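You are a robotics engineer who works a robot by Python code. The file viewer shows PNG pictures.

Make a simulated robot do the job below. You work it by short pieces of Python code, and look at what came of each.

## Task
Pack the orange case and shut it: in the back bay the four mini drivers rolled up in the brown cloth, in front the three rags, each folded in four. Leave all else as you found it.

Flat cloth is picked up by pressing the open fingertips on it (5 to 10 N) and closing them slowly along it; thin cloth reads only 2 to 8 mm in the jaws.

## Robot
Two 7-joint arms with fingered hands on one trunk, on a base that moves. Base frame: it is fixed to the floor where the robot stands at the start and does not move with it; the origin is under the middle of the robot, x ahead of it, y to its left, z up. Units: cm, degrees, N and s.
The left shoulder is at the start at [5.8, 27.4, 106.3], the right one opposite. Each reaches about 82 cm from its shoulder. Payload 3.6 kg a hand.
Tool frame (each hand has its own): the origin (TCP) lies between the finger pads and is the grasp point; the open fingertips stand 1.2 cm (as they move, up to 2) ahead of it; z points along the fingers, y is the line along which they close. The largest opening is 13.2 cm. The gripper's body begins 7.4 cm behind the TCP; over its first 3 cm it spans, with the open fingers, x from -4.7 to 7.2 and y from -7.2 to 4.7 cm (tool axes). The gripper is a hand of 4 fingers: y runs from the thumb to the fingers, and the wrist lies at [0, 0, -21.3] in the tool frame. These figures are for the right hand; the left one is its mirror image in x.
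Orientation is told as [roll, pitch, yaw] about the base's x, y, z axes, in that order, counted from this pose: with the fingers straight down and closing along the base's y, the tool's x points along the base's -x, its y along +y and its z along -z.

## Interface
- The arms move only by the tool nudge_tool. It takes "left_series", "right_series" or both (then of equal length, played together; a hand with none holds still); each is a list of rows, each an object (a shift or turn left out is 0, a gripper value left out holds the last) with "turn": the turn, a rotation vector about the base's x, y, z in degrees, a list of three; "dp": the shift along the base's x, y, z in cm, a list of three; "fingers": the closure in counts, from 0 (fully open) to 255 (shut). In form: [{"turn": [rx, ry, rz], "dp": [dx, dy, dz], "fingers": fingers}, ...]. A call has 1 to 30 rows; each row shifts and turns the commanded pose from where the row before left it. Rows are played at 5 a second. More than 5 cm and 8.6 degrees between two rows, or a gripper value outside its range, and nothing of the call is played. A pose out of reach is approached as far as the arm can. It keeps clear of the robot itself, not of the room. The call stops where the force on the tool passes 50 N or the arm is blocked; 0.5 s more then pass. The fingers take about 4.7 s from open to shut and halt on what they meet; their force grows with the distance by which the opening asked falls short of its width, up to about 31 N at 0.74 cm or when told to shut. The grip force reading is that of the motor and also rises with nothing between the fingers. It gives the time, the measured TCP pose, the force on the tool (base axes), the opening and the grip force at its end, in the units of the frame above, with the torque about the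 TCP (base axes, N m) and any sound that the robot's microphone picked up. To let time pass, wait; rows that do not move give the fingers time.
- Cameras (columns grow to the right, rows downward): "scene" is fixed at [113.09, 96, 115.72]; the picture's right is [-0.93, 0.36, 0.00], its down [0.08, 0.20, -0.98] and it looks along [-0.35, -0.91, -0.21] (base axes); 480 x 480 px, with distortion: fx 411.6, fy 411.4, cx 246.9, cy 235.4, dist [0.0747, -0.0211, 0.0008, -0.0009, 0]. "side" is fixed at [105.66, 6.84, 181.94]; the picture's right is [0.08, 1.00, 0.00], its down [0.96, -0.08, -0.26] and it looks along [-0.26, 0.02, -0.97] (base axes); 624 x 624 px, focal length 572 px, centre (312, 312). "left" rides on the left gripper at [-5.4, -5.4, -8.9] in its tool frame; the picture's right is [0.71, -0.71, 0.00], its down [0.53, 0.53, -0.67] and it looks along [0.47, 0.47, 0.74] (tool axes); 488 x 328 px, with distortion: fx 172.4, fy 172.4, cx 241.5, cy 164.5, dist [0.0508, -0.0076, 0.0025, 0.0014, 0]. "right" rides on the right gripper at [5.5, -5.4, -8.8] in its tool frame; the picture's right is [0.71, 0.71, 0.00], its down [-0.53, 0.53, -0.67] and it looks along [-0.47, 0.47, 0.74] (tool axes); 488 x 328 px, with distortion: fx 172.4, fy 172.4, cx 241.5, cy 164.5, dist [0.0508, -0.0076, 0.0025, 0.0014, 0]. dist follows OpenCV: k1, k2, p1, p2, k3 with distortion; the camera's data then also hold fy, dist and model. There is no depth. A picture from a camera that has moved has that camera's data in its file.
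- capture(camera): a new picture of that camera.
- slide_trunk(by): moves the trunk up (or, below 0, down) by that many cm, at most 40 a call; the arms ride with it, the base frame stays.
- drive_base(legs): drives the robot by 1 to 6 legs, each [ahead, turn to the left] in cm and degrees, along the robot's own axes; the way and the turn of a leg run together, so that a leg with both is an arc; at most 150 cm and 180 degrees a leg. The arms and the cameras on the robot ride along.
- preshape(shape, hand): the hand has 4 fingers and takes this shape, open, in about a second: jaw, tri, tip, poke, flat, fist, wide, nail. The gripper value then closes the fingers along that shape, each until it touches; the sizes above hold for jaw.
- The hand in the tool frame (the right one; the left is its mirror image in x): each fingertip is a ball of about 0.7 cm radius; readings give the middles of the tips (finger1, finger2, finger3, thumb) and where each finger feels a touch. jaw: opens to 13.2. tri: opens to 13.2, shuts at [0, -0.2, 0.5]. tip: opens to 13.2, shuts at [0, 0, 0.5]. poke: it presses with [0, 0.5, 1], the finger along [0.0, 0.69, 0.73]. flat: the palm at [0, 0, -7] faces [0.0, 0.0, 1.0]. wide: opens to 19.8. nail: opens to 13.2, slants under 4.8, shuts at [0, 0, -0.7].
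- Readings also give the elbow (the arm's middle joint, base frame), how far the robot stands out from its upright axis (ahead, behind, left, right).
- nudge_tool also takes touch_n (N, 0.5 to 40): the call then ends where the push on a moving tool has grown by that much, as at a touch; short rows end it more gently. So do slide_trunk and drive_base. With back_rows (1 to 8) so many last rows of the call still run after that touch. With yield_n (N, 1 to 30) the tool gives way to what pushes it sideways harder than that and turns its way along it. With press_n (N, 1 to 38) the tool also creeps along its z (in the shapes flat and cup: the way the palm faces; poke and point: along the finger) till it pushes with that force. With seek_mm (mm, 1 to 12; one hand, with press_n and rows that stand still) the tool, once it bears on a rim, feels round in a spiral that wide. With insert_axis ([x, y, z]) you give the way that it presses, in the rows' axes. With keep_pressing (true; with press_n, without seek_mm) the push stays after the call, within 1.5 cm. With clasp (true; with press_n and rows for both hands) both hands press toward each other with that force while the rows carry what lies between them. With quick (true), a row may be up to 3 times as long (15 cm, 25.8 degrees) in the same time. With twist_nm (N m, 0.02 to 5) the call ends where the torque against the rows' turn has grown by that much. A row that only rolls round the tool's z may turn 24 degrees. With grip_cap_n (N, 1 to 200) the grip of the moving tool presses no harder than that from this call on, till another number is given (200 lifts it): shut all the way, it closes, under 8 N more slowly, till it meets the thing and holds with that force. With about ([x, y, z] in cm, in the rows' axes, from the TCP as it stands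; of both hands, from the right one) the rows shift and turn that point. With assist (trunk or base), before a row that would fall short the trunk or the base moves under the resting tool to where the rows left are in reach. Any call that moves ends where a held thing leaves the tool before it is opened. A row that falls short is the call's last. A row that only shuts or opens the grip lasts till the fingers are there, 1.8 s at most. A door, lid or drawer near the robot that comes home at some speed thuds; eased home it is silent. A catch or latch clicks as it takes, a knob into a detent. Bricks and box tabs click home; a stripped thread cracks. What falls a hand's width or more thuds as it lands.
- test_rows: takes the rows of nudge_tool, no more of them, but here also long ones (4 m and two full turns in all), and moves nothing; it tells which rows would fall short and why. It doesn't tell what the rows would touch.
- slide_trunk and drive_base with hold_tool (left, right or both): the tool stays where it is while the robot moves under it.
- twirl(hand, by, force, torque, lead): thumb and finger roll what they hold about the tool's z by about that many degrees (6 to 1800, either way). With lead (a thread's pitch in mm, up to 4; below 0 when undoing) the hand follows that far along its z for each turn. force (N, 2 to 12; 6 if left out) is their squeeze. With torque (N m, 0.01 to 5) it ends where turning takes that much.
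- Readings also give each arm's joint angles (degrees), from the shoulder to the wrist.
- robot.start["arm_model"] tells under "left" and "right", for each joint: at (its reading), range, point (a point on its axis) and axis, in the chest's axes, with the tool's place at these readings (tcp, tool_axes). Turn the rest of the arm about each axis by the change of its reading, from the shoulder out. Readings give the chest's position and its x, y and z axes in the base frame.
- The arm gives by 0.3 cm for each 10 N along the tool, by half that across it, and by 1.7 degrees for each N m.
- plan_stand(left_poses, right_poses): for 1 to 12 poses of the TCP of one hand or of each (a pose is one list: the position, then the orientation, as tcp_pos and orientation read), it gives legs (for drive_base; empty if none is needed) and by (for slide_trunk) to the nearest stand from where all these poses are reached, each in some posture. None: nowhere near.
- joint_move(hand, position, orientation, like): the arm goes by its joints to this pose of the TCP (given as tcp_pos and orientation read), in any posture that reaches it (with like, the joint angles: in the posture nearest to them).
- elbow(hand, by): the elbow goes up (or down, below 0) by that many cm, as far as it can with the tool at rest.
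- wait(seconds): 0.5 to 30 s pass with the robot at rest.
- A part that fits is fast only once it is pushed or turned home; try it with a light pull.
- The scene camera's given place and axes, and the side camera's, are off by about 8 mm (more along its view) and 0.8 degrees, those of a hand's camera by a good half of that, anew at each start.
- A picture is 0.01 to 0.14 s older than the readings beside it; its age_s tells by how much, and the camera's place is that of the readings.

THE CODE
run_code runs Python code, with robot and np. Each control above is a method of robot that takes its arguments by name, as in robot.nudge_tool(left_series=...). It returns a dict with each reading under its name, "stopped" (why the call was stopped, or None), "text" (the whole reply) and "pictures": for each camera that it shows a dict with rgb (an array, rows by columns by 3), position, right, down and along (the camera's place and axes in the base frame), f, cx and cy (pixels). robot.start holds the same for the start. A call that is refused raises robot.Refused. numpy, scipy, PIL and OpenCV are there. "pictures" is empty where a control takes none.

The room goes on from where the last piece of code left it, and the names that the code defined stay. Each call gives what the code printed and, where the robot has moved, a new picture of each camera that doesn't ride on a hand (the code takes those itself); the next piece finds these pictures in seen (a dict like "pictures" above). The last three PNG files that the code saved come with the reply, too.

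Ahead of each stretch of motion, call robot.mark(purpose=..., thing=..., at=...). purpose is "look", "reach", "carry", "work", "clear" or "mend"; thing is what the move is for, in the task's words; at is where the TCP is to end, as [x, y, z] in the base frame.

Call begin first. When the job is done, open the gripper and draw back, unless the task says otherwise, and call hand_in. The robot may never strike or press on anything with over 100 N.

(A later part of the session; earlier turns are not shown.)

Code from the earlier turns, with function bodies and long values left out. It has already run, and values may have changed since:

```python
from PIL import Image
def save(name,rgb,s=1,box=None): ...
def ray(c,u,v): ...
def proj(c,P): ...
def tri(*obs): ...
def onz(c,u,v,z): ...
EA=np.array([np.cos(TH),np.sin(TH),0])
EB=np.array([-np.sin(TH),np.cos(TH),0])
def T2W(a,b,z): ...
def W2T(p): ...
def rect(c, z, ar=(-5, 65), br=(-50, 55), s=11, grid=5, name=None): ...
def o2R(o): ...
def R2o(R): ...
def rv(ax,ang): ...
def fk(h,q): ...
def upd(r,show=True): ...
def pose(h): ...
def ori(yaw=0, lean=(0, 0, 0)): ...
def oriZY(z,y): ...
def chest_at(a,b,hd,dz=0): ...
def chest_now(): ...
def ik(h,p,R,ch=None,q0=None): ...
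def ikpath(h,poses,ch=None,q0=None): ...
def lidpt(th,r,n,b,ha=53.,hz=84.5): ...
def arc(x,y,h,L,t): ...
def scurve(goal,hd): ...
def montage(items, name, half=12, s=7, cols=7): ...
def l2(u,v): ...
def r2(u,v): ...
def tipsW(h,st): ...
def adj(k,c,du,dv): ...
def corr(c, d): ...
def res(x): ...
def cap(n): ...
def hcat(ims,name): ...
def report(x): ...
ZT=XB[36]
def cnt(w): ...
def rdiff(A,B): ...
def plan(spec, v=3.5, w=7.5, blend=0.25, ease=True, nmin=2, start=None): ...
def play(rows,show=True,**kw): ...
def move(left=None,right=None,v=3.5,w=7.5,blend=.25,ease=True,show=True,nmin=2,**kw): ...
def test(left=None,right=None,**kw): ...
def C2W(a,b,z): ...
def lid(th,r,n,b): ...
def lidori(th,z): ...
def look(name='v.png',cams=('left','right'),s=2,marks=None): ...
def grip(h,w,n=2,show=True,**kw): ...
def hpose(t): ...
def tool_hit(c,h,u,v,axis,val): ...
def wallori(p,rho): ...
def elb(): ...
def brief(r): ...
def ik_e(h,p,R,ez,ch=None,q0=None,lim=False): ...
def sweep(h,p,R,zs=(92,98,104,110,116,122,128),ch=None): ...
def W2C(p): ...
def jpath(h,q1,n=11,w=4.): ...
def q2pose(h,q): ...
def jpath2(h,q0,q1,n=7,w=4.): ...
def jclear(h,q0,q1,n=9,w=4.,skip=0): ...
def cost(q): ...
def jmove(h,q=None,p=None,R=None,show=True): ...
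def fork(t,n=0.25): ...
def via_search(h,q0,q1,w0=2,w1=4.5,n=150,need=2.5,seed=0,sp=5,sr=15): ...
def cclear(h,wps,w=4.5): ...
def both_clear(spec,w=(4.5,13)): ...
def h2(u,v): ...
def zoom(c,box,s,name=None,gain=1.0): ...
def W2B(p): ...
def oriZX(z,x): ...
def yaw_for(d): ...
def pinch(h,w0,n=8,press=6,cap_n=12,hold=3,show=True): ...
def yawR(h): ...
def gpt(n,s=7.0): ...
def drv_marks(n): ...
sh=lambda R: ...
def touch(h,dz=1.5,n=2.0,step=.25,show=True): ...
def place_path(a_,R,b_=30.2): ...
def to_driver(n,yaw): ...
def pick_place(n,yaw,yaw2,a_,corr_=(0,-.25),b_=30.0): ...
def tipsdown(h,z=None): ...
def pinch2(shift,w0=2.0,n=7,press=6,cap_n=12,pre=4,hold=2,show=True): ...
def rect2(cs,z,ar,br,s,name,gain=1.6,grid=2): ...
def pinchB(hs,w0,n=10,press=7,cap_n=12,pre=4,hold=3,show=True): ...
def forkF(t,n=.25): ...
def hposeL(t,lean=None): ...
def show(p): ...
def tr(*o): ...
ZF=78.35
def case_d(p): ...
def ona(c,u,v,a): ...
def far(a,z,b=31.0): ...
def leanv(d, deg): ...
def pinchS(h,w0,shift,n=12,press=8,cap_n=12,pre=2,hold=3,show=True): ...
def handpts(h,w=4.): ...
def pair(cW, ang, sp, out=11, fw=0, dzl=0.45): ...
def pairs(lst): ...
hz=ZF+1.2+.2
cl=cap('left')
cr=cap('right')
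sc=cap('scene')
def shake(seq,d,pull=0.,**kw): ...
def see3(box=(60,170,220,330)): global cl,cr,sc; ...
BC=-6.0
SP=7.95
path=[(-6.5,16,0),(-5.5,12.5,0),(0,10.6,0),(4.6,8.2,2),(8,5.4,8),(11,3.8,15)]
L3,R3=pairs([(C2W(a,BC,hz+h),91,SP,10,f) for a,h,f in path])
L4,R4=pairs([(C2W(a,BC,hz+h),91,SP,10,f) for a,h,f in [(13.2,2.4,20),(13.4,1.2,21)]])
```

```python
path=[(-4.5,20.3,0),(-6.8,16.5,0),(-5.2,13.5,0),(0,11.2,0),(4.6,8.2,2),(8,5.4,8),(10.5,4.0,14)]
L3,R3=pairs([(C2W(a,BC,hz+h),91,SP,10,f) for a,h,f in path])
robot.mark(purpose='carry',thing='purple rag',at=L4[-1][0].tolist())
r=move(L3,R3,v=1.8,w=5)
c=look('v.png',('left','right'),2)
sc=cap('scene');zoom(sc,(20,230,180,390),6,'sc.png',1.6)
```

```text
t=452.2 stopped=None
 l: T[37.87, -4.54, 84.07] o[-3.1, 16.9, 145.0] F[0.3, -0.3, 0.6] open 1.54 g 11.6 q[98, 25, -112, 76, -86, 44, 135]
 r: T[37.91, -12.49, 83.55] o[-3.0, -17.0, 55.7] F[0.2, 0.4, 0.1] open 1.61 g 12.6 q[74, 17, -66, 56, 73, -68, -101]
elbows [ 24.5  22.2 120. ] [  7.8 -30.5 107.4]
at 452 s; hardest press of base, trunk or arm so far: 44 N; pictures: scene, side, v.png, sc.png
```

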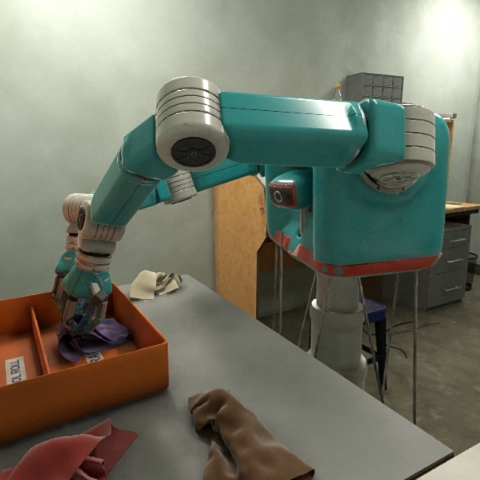

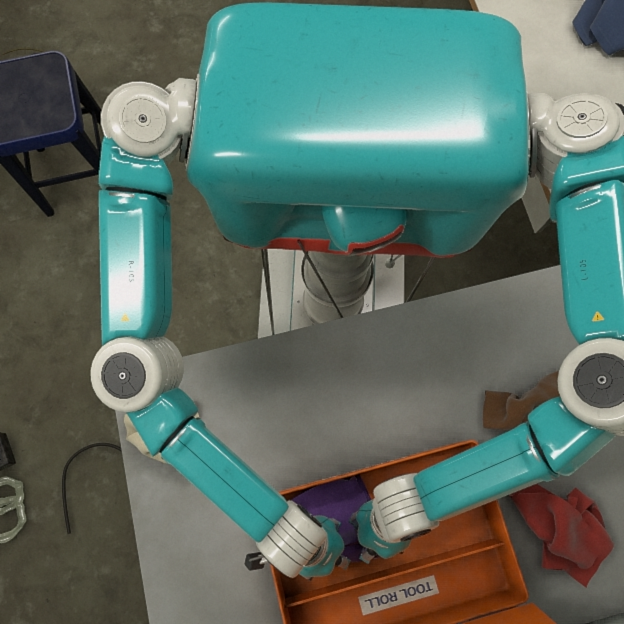

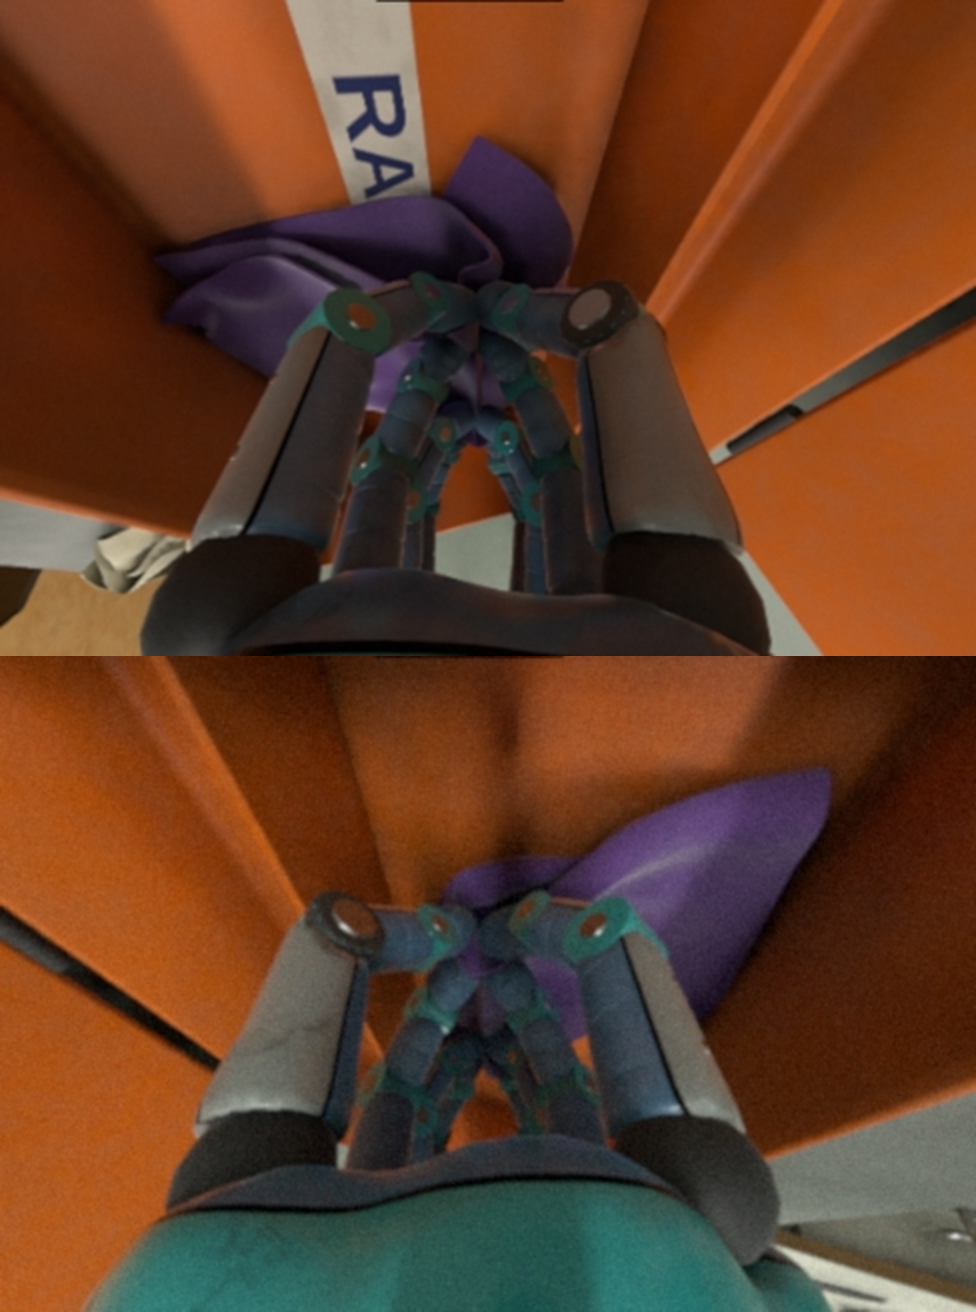

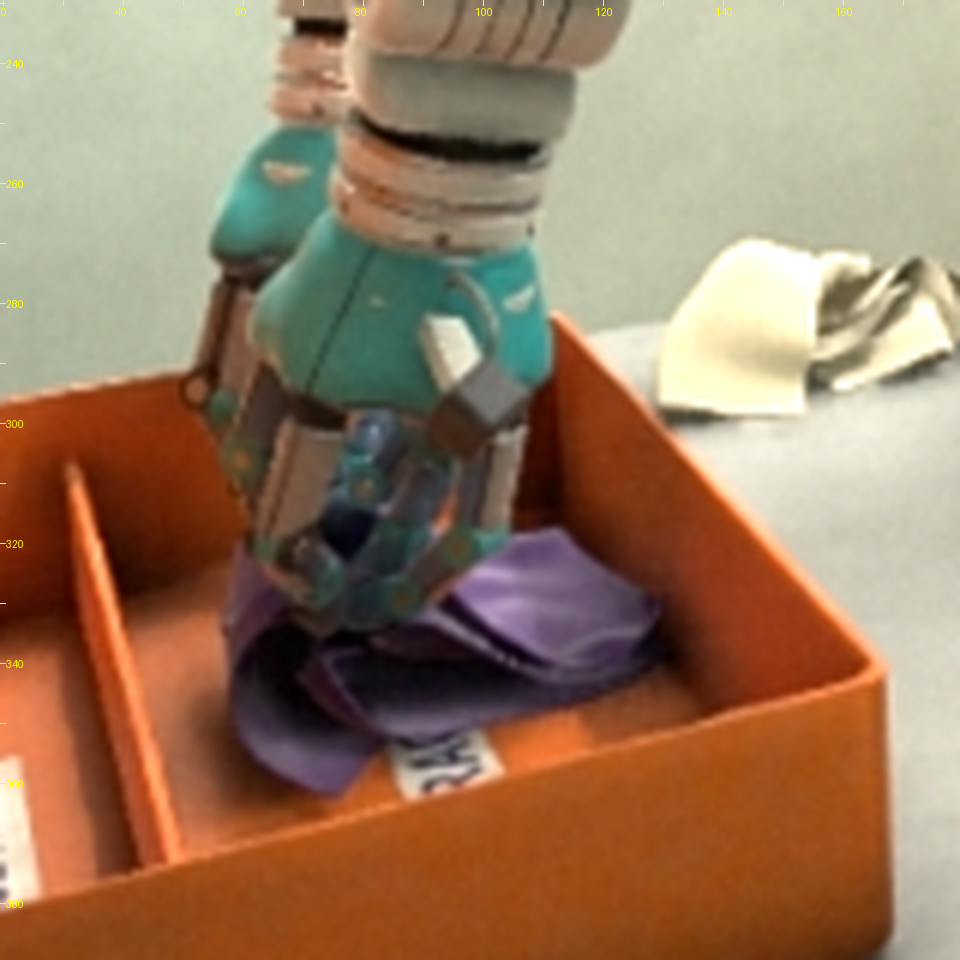

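```python
path=[(9.5,9,20),(10.5,15,27),(13,18.5,32),(15.5,18,33)]
L3,R3=pairs([(C2W(a,BC,hz+h),91,SP,10,f) for a,h,f in path])
path2=[(15.5,9.5,33),(11,8.3,30),(7.5,5.5,20),(5.2,2.6,5),(4.8,1.3,0)]
L4,R4=pairs([(C2W(a,BC,hz+h),91,SP,10,f) for a,h,f in path2])
both_clear({'left':L3+L4,'right':R3+R4},(1.6,1.6));t=test(L3+L4,R3+R4)
if 'every row is in reach' in t['text']:
    robot.mark(purpose='mend',thing='purple rag',at=L3[-1][0].tolist())
    r=move(L3,R3,v=2.2,w=5)
    c=look('v.png',('left','right'),2)
    sc=cap('scene');zoom(sc,(0,200,160,380),5.5,'sc.png',1.6)
```

```text
min hands, caseL, caseR, tableL, tableR [1.7 0.8 0.8 2.  1.6]
15 rows: every row is in reach
left fingertips at the last pose, as now bent (base frame): [[111.0, 15.3, 81.0], [111.0, 14.1, 81.1], [112.4, 14.4, 81.2], [112.1, 15.7, 80.9]]
right fingertips at the last pose, as now bent (base frame): [[112.5, 6.5, 80.5], [112.1, 7.8, 80.7], [113.6, 7.9, 80.7], [113.9, 6.6, 80.4]]
t=454.9 stopped=None
 l: T[42.97, -4.53, 97.95] o[-17.8, 30.0, 140.0] F[0.1, 0.0, 0.7] open 1.54 g 12.2 q[114, 30, -116, 84, -97, 47, 146]
 r: T[43.17, -12.44, 97.53] o[-17.8, -30.0, 59.8] F[0.1, 0.2, -0.2] open 1.56 g 11.8 q[82, 24, -63, 68, 66, -64, -92]
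elbows [ 22.4  22.9 129.1] [  8.2 -33.  113.1]
at 456 s; hardest press of base, trunk or arm so far: 44 N; pictures: scene, side, v.png, sc.png
```

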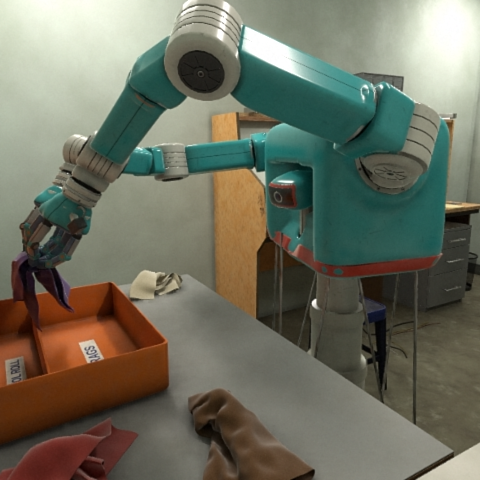

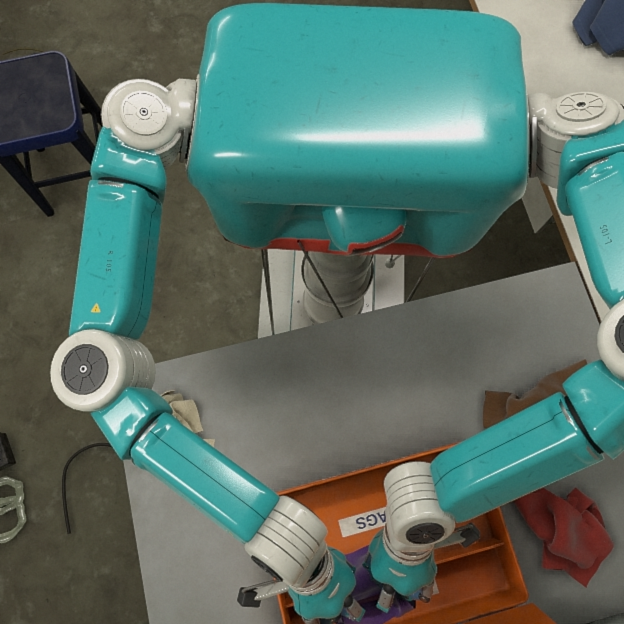

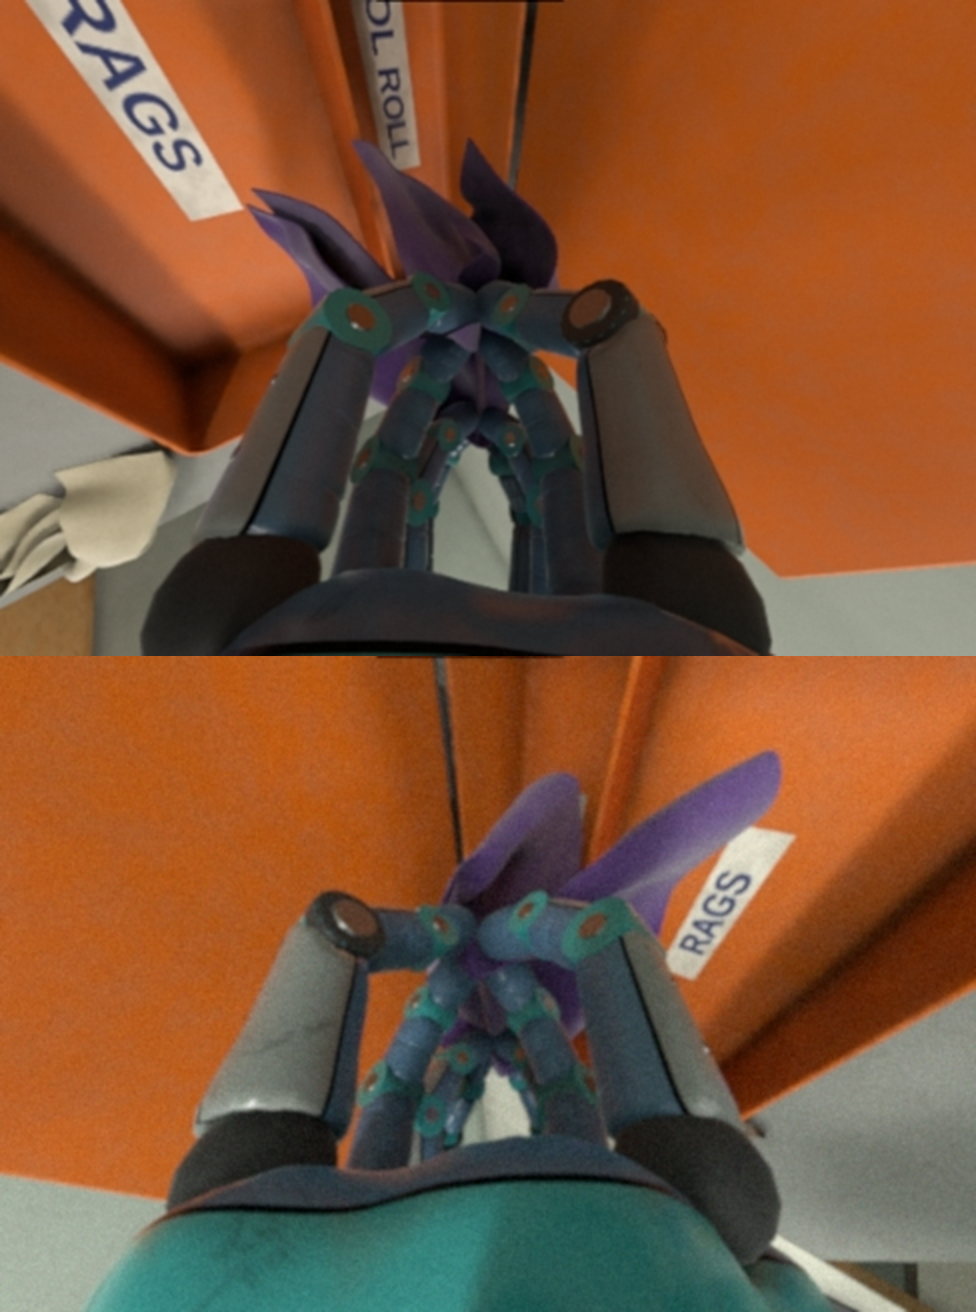

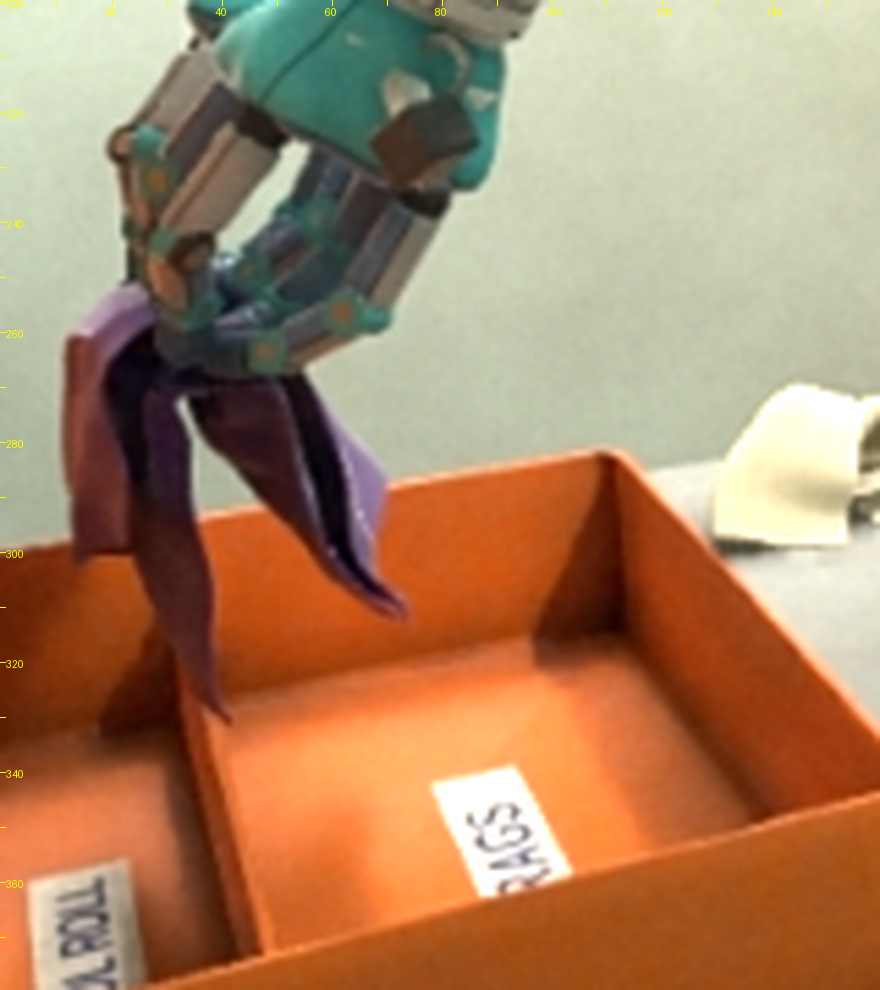

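```python
for nm,o in [('long',((cl:=c['left'],178,70),(sc,41,331))),('L outer',((cl,124,103),(sc,74,312))),('L inner',((cl,126,95),(sc,73,311))),('L crease',((c['right'],388,49),(sc,64,298)))]:
    p=tr(*o);print(nm,W2C(p).round(1),[(proj(c_,p)[0]-[u,v]).round(1) for c_,u,v in o])
path=[(21,16.5,33),(22,14.5,33),(21.5,12.0,32),(18.5,9.3,29),(15,7.8,24),(12,4.5,17),(9,2.5,10),(6.5,1.8,4)]
L3,R3=pairs([(C2W(a,BC,hz+h),91,SP,10,f) for a,h,f in path])
both_clear({'left':L3,'right':R3},(1.6,1.6));t=test(L3,R3)
```

```text
long [16.3 -1.3 84.5] [array([-2. , -0.3]), array([-1.2, -0.2])]
L outer [10.5 -2.4 86.4] [array([-0.7,  0.1]), array([-0.3,  0. ])]
L inner [10.9 -1.4 87. ] [array([-2.1,  0.2]), array([-0.9,  0.1])]
L crease [ 10.6 -13.   85.8] [array([-3.3, -0.8]), array([ 1.1, -0.2])]
min hands, caseL, caseR, tableL, tableR [1.6 2.  1.5 2.5 2. ]
11 rows: every row is in reach
left fingertips at the last pose, as now bent (base frame): [[112.8, 15.7, 81.5], [112.8, 14.4, 81.6], [114.1, 14.8, 81.7], [113.8, 16.0, 81.5]]
right fingertips at the last pose, as now bent (base frame): [[114.2, 6.8, 81.0], [113.8, 8.1, 81.1], [115.1, 8.1, 81.3], [115.6, 6.9, 80.9]]
at 456 s; hardest press of base, trunk or arm so far: 44 N; pictures: scene, side
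```

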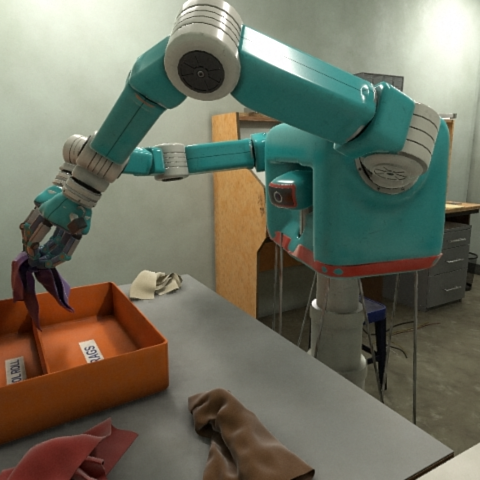

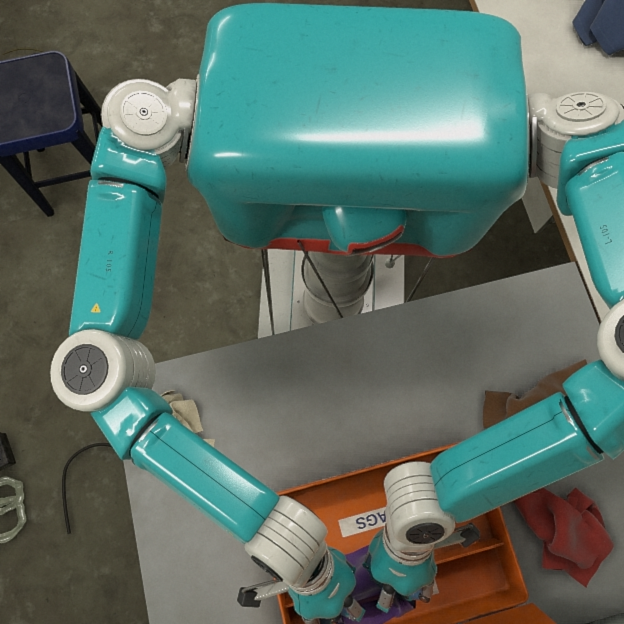

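```python
path=[(22,17.6,33),(22.8,15.5,33),(22.6,13.2,32)]
L3,R3=pairs([(C2W(a,BC,hz+h),91,SP,10,f) for a,h,f in path])
both_clear({'left':L3,'right':R3},(1.6,1.6));t=test(L3,R3)
if 'every row is in reach' in t['text']:
    robot.mark(purpose='carry',thing='purple rag',at=C2W(5,BC,hz+1.3).tolist())
    r=move(L3,R3,v=2.0,w=5)
    c=look('v.png',('left','right'),2)
    sc=cap('scene');zoom(sc,(0,220,140,380),6,'sc.png',1.6)
```

```text
min hands, caseL, caseR, tableL, tableR [ 1.6  1.3  1.3 13.5 13. ]
6 rows: right hand would fall short: row 5 (row 5: the arm is stretched; short by 0.6 cm and 0.0 degrees; the last pose is in reach with the trunk moved by -5.0 cm; with assist the robot looks for a place from which the rows are in reach)
left fingertips at the last pose, as now bent (base frame): [[128.8, 18.5, 92.7], [128.8, 17.3, 92.7], [129.9, 17.6, 93.4], [129.7, 18.9, 93.2]]
right fingertips at the last pose, as now bent (base frame): [[130.2, 9.6, 92.1], [129.8, 11.0, 92.2], [131.0, 10.9, 93.0], [131.6, 9.7, 92.7]]
at 456 s; hardest press of base, trunk or arm so far: 44 N; pictures: scene, side
```

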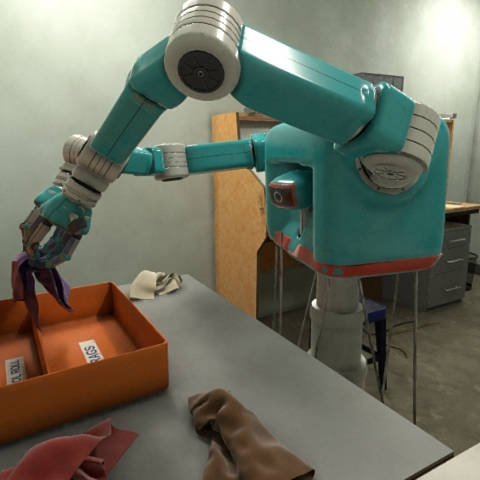

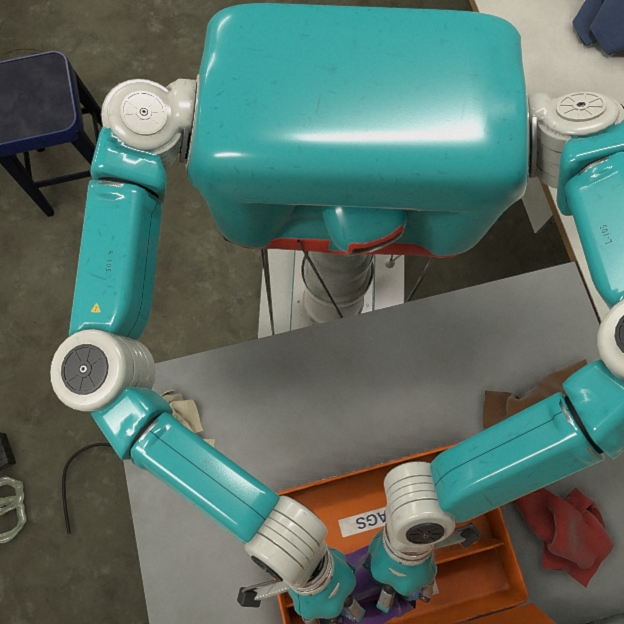

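```python
path=[(22,17.6,38),(22.8,15.5,41),(22.6,13.2,41)]
L3,R3=pairs([(C2W(a,BC,hz+h),91,SP,10,f) for a,h,f in path])
both_clear({'left':L3,'right':R3},(1.6,1.6));t=test(L3,R3)
if 'every row is in reach' in t['text']:
    robot.mark(purpose='carry',thing='purple rag',at=C2W(5,BC,hz+1.3).tolist())
    r=move(L3,R3,v=2.0,w=5)
    c=look('v.png',('left','right'),2)
    sc=cap('scene');zoom(sc,(0,220,140,380),6,'sc.png',1.6)
```

```text
min hands, caseL, caseR, tableL, tableR [ 1.6  1.4  1.3 13.4 12.9]
6 rows: every row is in reach
left fingertips at the last pose, as now bent (base frame): [[128.9, 18.5, 92.6], [128.9, 17.3, 92.6], [129.8, 17.6, 93.5], [129.7, 18.9, 93.3]]
right fingertips at the last pose, as now bent (base frame): [[130.3, 9.7, 92.1], [129.9, 11.0, 92.1], [130.9, 10.9, 93.1], [131.5, 9.7, 92.8]]
t=458.1 stopped=None
 l: T[50.1, -4.41, 93.11] o[-25.2, 35.2, 137.0] F[0.2, -0.2, 1.1] open 1.54 g 12.2 q[106, 23, -121, 68, -106, 41, 149]
 r: T[50.17, -12.37, 92.77] o[-25.3, -35.1, 63.1] F[0.1, 0.1, -0.1] open 1.56 g 11.9 q[81, 11, -63, 41, 62, -47, -104]
elbows [ 23.4  20.5 123.6] [  9.3 -26.6 110.5]
at 460 s; hardest press of base, trunk or arm so far: 44 N; pictures: scene, side, v.png, sc.png
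```

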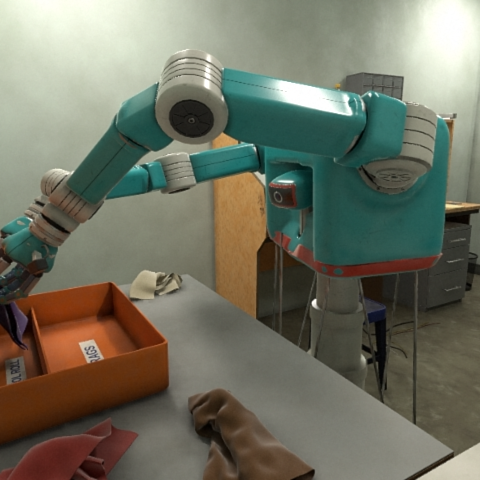

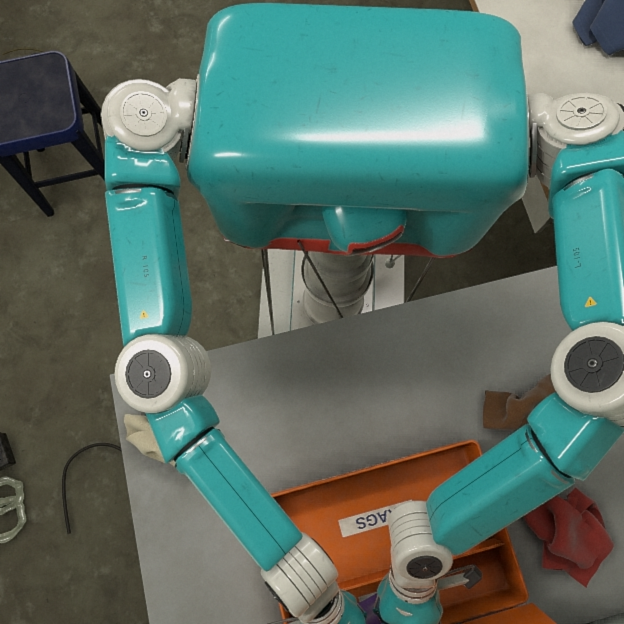

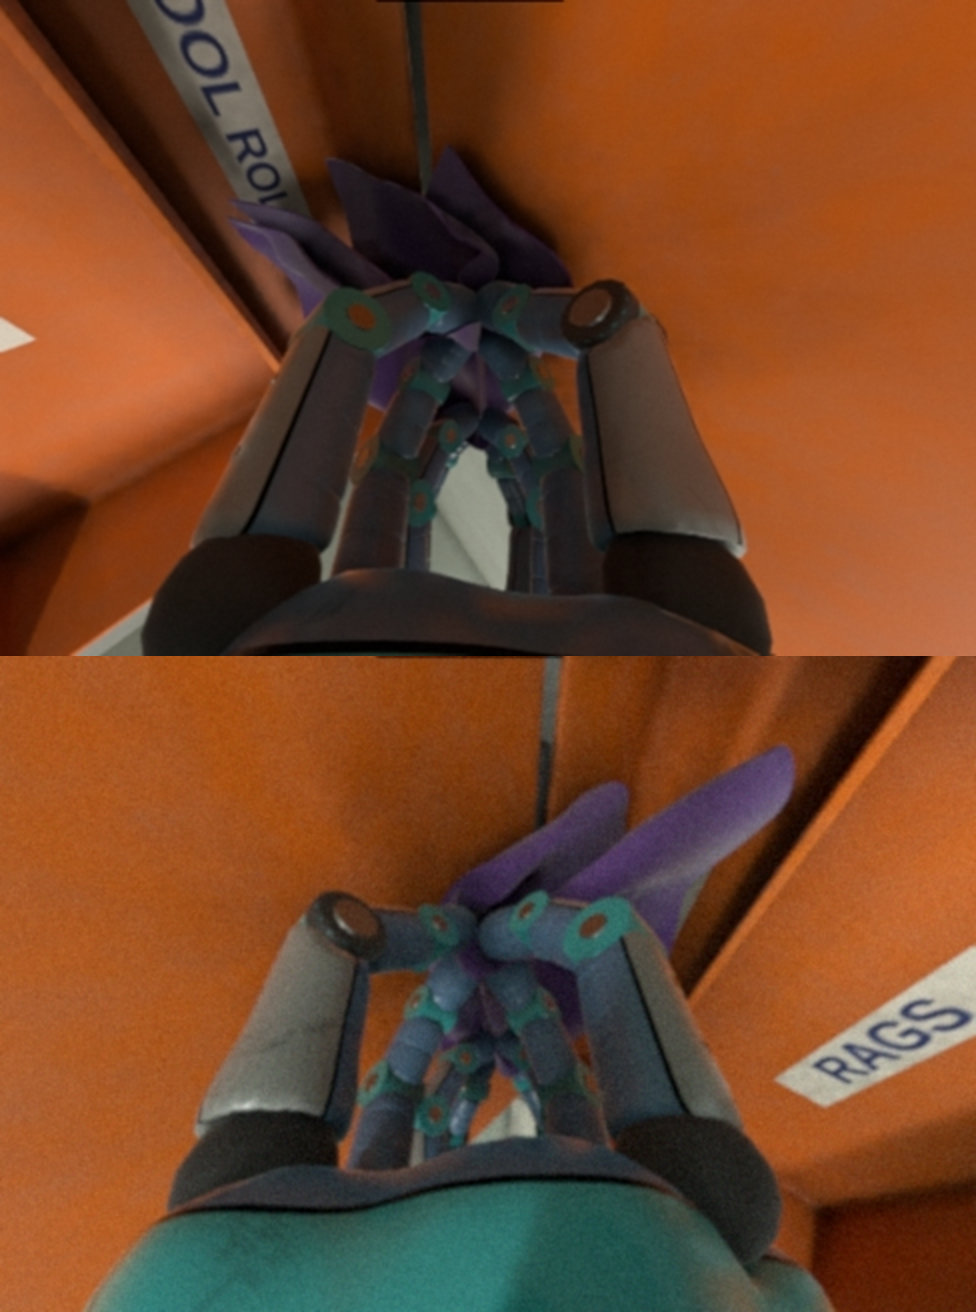

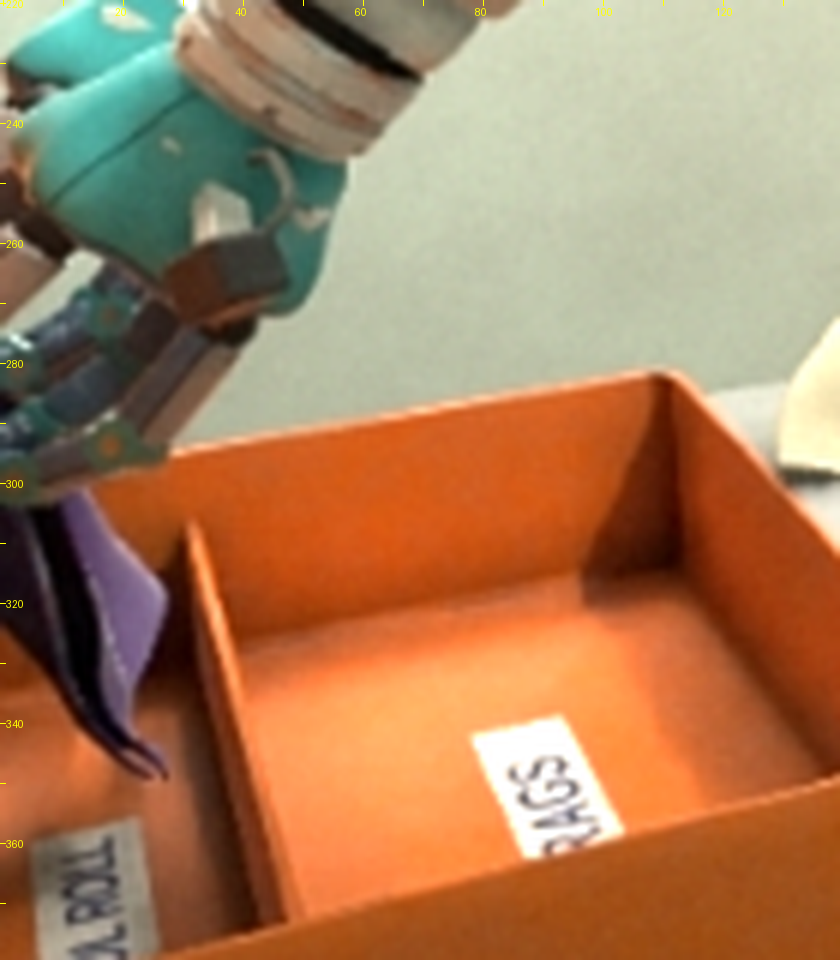

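```python
path=[(21.8,11.8,39),(18.8,9.6,33),(15,7.8,25),(12,4.5,17),(9,2.5,10),(6.3,1.8,4)]
L3,R3=pairs([(C2W(a,BC,hz+h),91,SP,10,f) for a,h,f in path])
both_clear({'left':L3,'right':R3},(1.6,1.6));t=test(L3,R3)
if 'every row is in reach' in t['text']:
    r=move(L3,R3,v=1.6,w=4)
    c=look('v.png',('left','right'),2)
    sc=cap('scene');zoom(sc,(10,260,170,400),6,'sc.png',1.6)
```

```text
min hands, caseL, caseR, tableL, tableR [1.6 1.8 1.5 2.5 2. ]
8 rows: every row is in reach
left fingertips at the last pose, as now bent (base frame): [[112.5, 15.7, 81.5], [112.5, 14.4, 81.6], [113.8, 14.8, 81.8], [113.6, 16.0, 81.6]]
right fingertips at the last pose, as now bent (base frame): [[114.0, 6.8, 81.0], [113.6, 8.1, 81.1], [115.0, 8.2, 81.3], [115.4, 6.9, 80.8]]
t=463.0 stopped=None
 l: T[33.74, -4.65, 81.84] o[4.1, 9.6, 145.5] F[0.6, -0.5, 0.9] open 1.54 g 11.9 q[94, 25, -108, 75, -78, 48, 128]
 r: T[33.94, -12.6, 81.36] o[4.4, -10.0, 55.1] F[0.1, 0.9, 0.3] open 1.54 g 12.3 q[72, 16, -66, 56, 77, -75, -103]
elbows [ 24.8  22.9 117.6] [  7.4 -30.4 106.3]
at 463 s; hardest press of base, trunk or arm so far: 44 N; pictures: scene, side, v.png, sc.png
```

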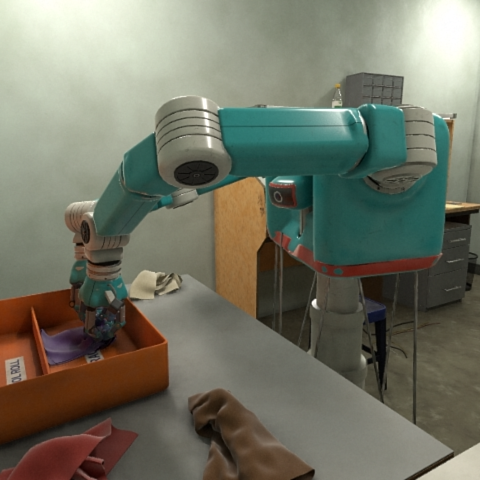

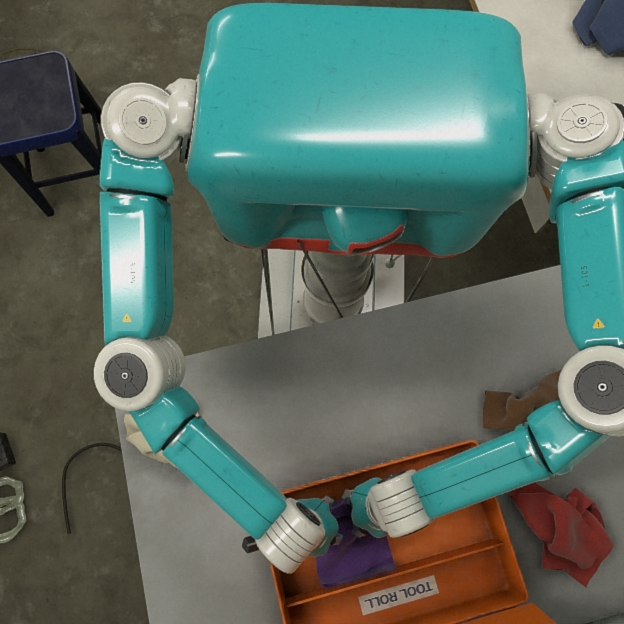

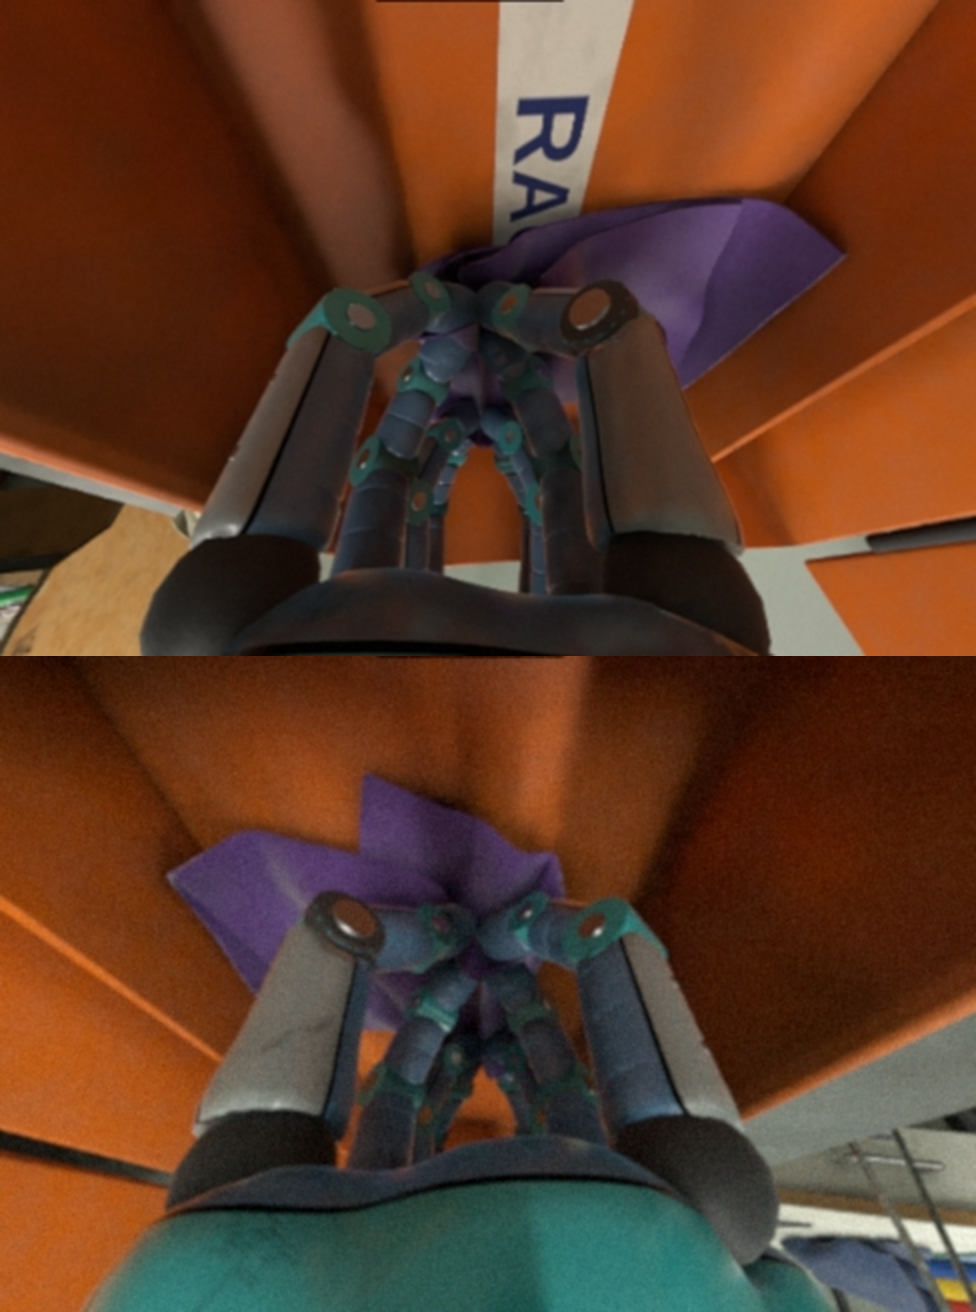

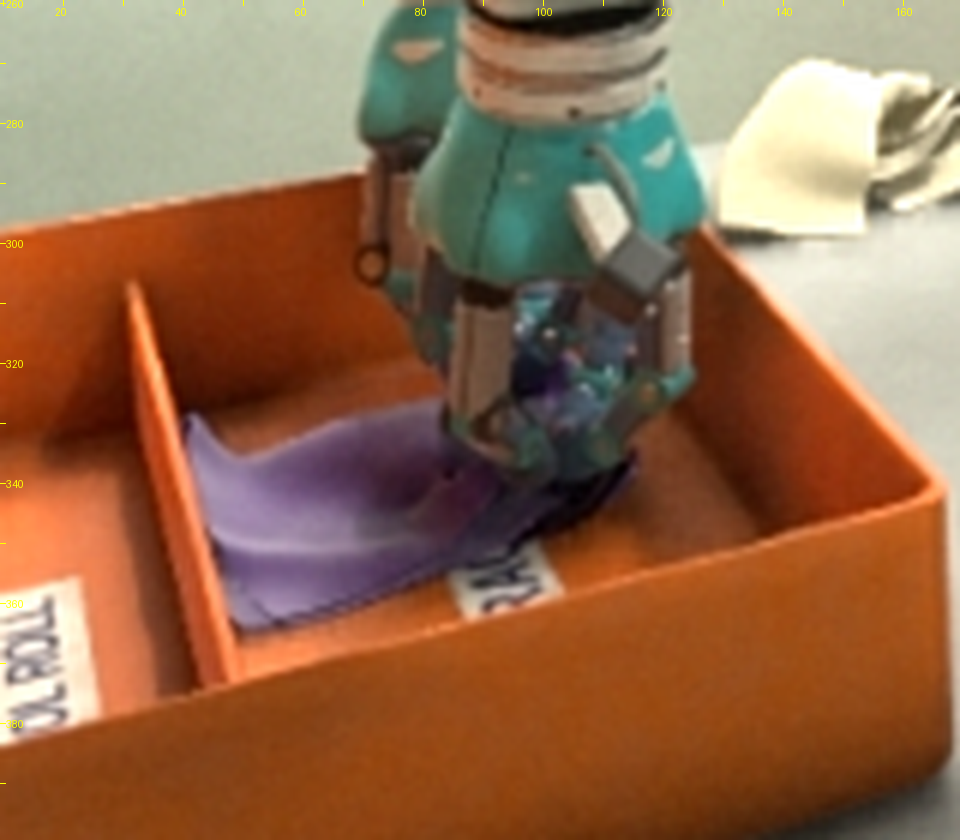

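```python
rect2([c['left']],ZF+0.75,(27,46),(-20,2),45,'v.png',2.2)
rect2([c['right']],ZF+0.3,(27,46),(-22,0),45,'v2.png',2.2)
zoom(c['left'],(190,85,430,200),5,'s.png',2.6)
```

```text
at 463 s; hardest press of base, trunk or arm so far: 44 N; pictures: v.png, v2.png, s.png
```

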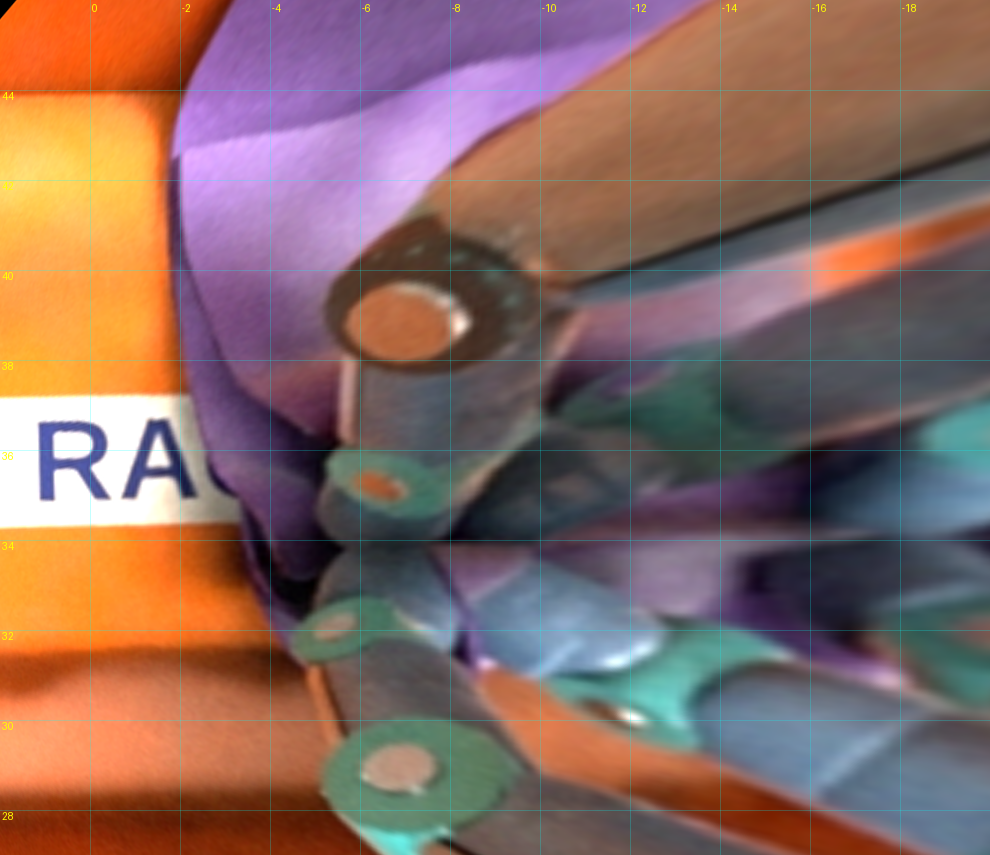

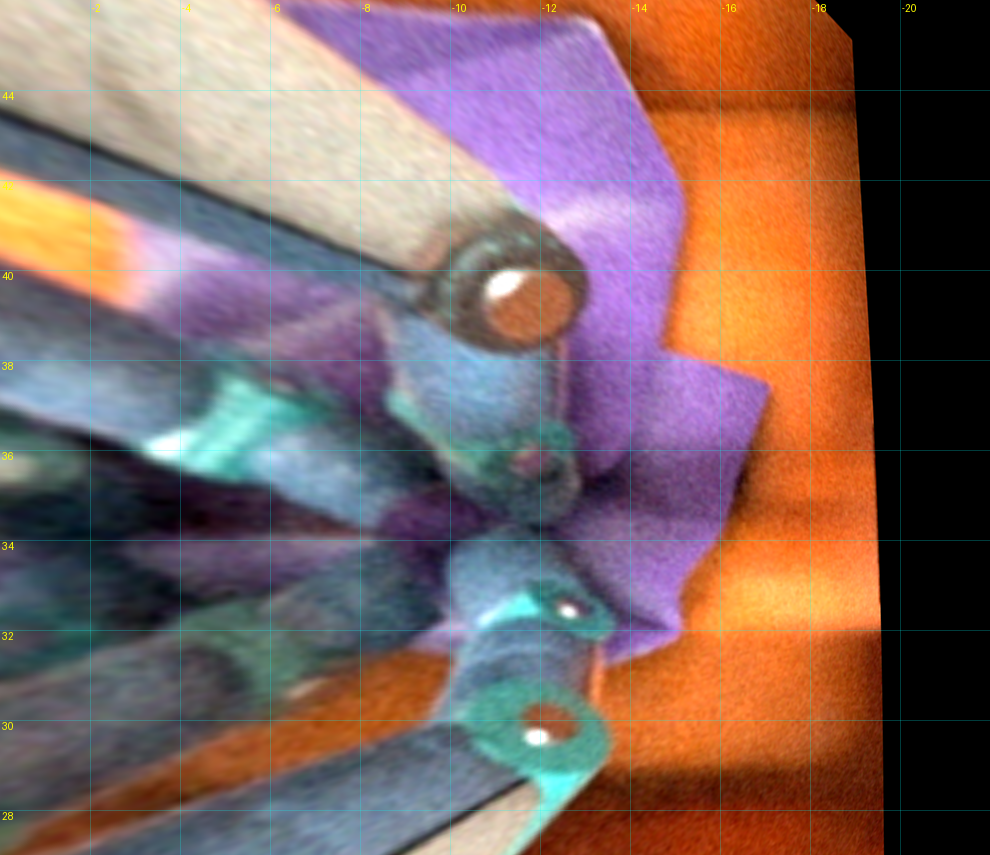

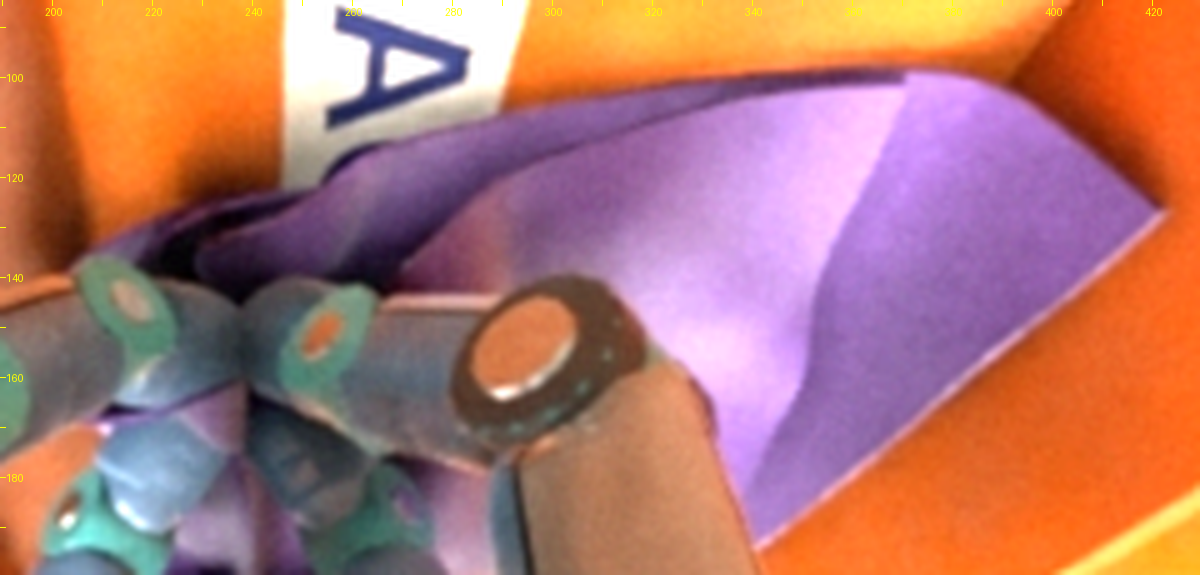

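```python
hzT=ZT+1.4
L3,R3=pairs([(C2W(7.5,BC,hz+9),91,SP,10,2),(C2W(7,BC,hz+19),91,SP,10,0),(C2W(0,BC+1,hz+22),90,SP,10,0),(T2W(18,-6,hzT+21),90,SP,10,0),(T2W(14.5,-5.5,hzT+14.3),90,SP,10,-3)])
both_clear({'left':L3,'right':R3},(1.6,1.6));t=test(L3,R3)
if 'every row is in reach' in t['text']:
    robot.mark(purpose='mend',thing='purple rag',at=T2W(19.5,-5.5,hzT+1.5).tolist())
    r=move(L3,R3,v=3,w=5)
    see3((110,210,270,370))
```

```text
min hands, caseL, caseR, tableL, tableR [1.9 2.2 2.2 3.3 2.8]
15 rows: every row is in reach
left fingertips at the last pose, as now bent (base frame): [[93.0, 15.7, 93.5], [93.0, 14.5, 93.6], [94.3, 14.8, 93.7], [94.1, 16.0, 93.4]]
right fingertips at the last pose, as now bent (base frame): [[94.3, 6.7, 93.0], [93.9, 8.1, 93.2], [95.3, 8.1, 93.2], [95.7, 6.9, 92.7]]
t=466.8 stopped=None
 l: T[14.55, -1.5, 93.81] o[9.4, 4.8, 144.6] F[0.5, -1.0, 0.9] open 1.54 g 12.4 q[114, 36, -104, 119, -78, 47, 159]
 r: T[14.45, -9.47, 93.35] o[8.9, -4.8, 53.4] F[-0.2, 1.2, 0.1] open 1.54 g 12.2 q[72, 34, -61, 113, 86, -92, -61]
elbows [ 22.7  25.9 129.9] [  4.4 -39.4 109.6]
at 468 s; hardest press of base, trunk or arm so far: 44 N; pictures: scene, side, v.png, sc.png
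```

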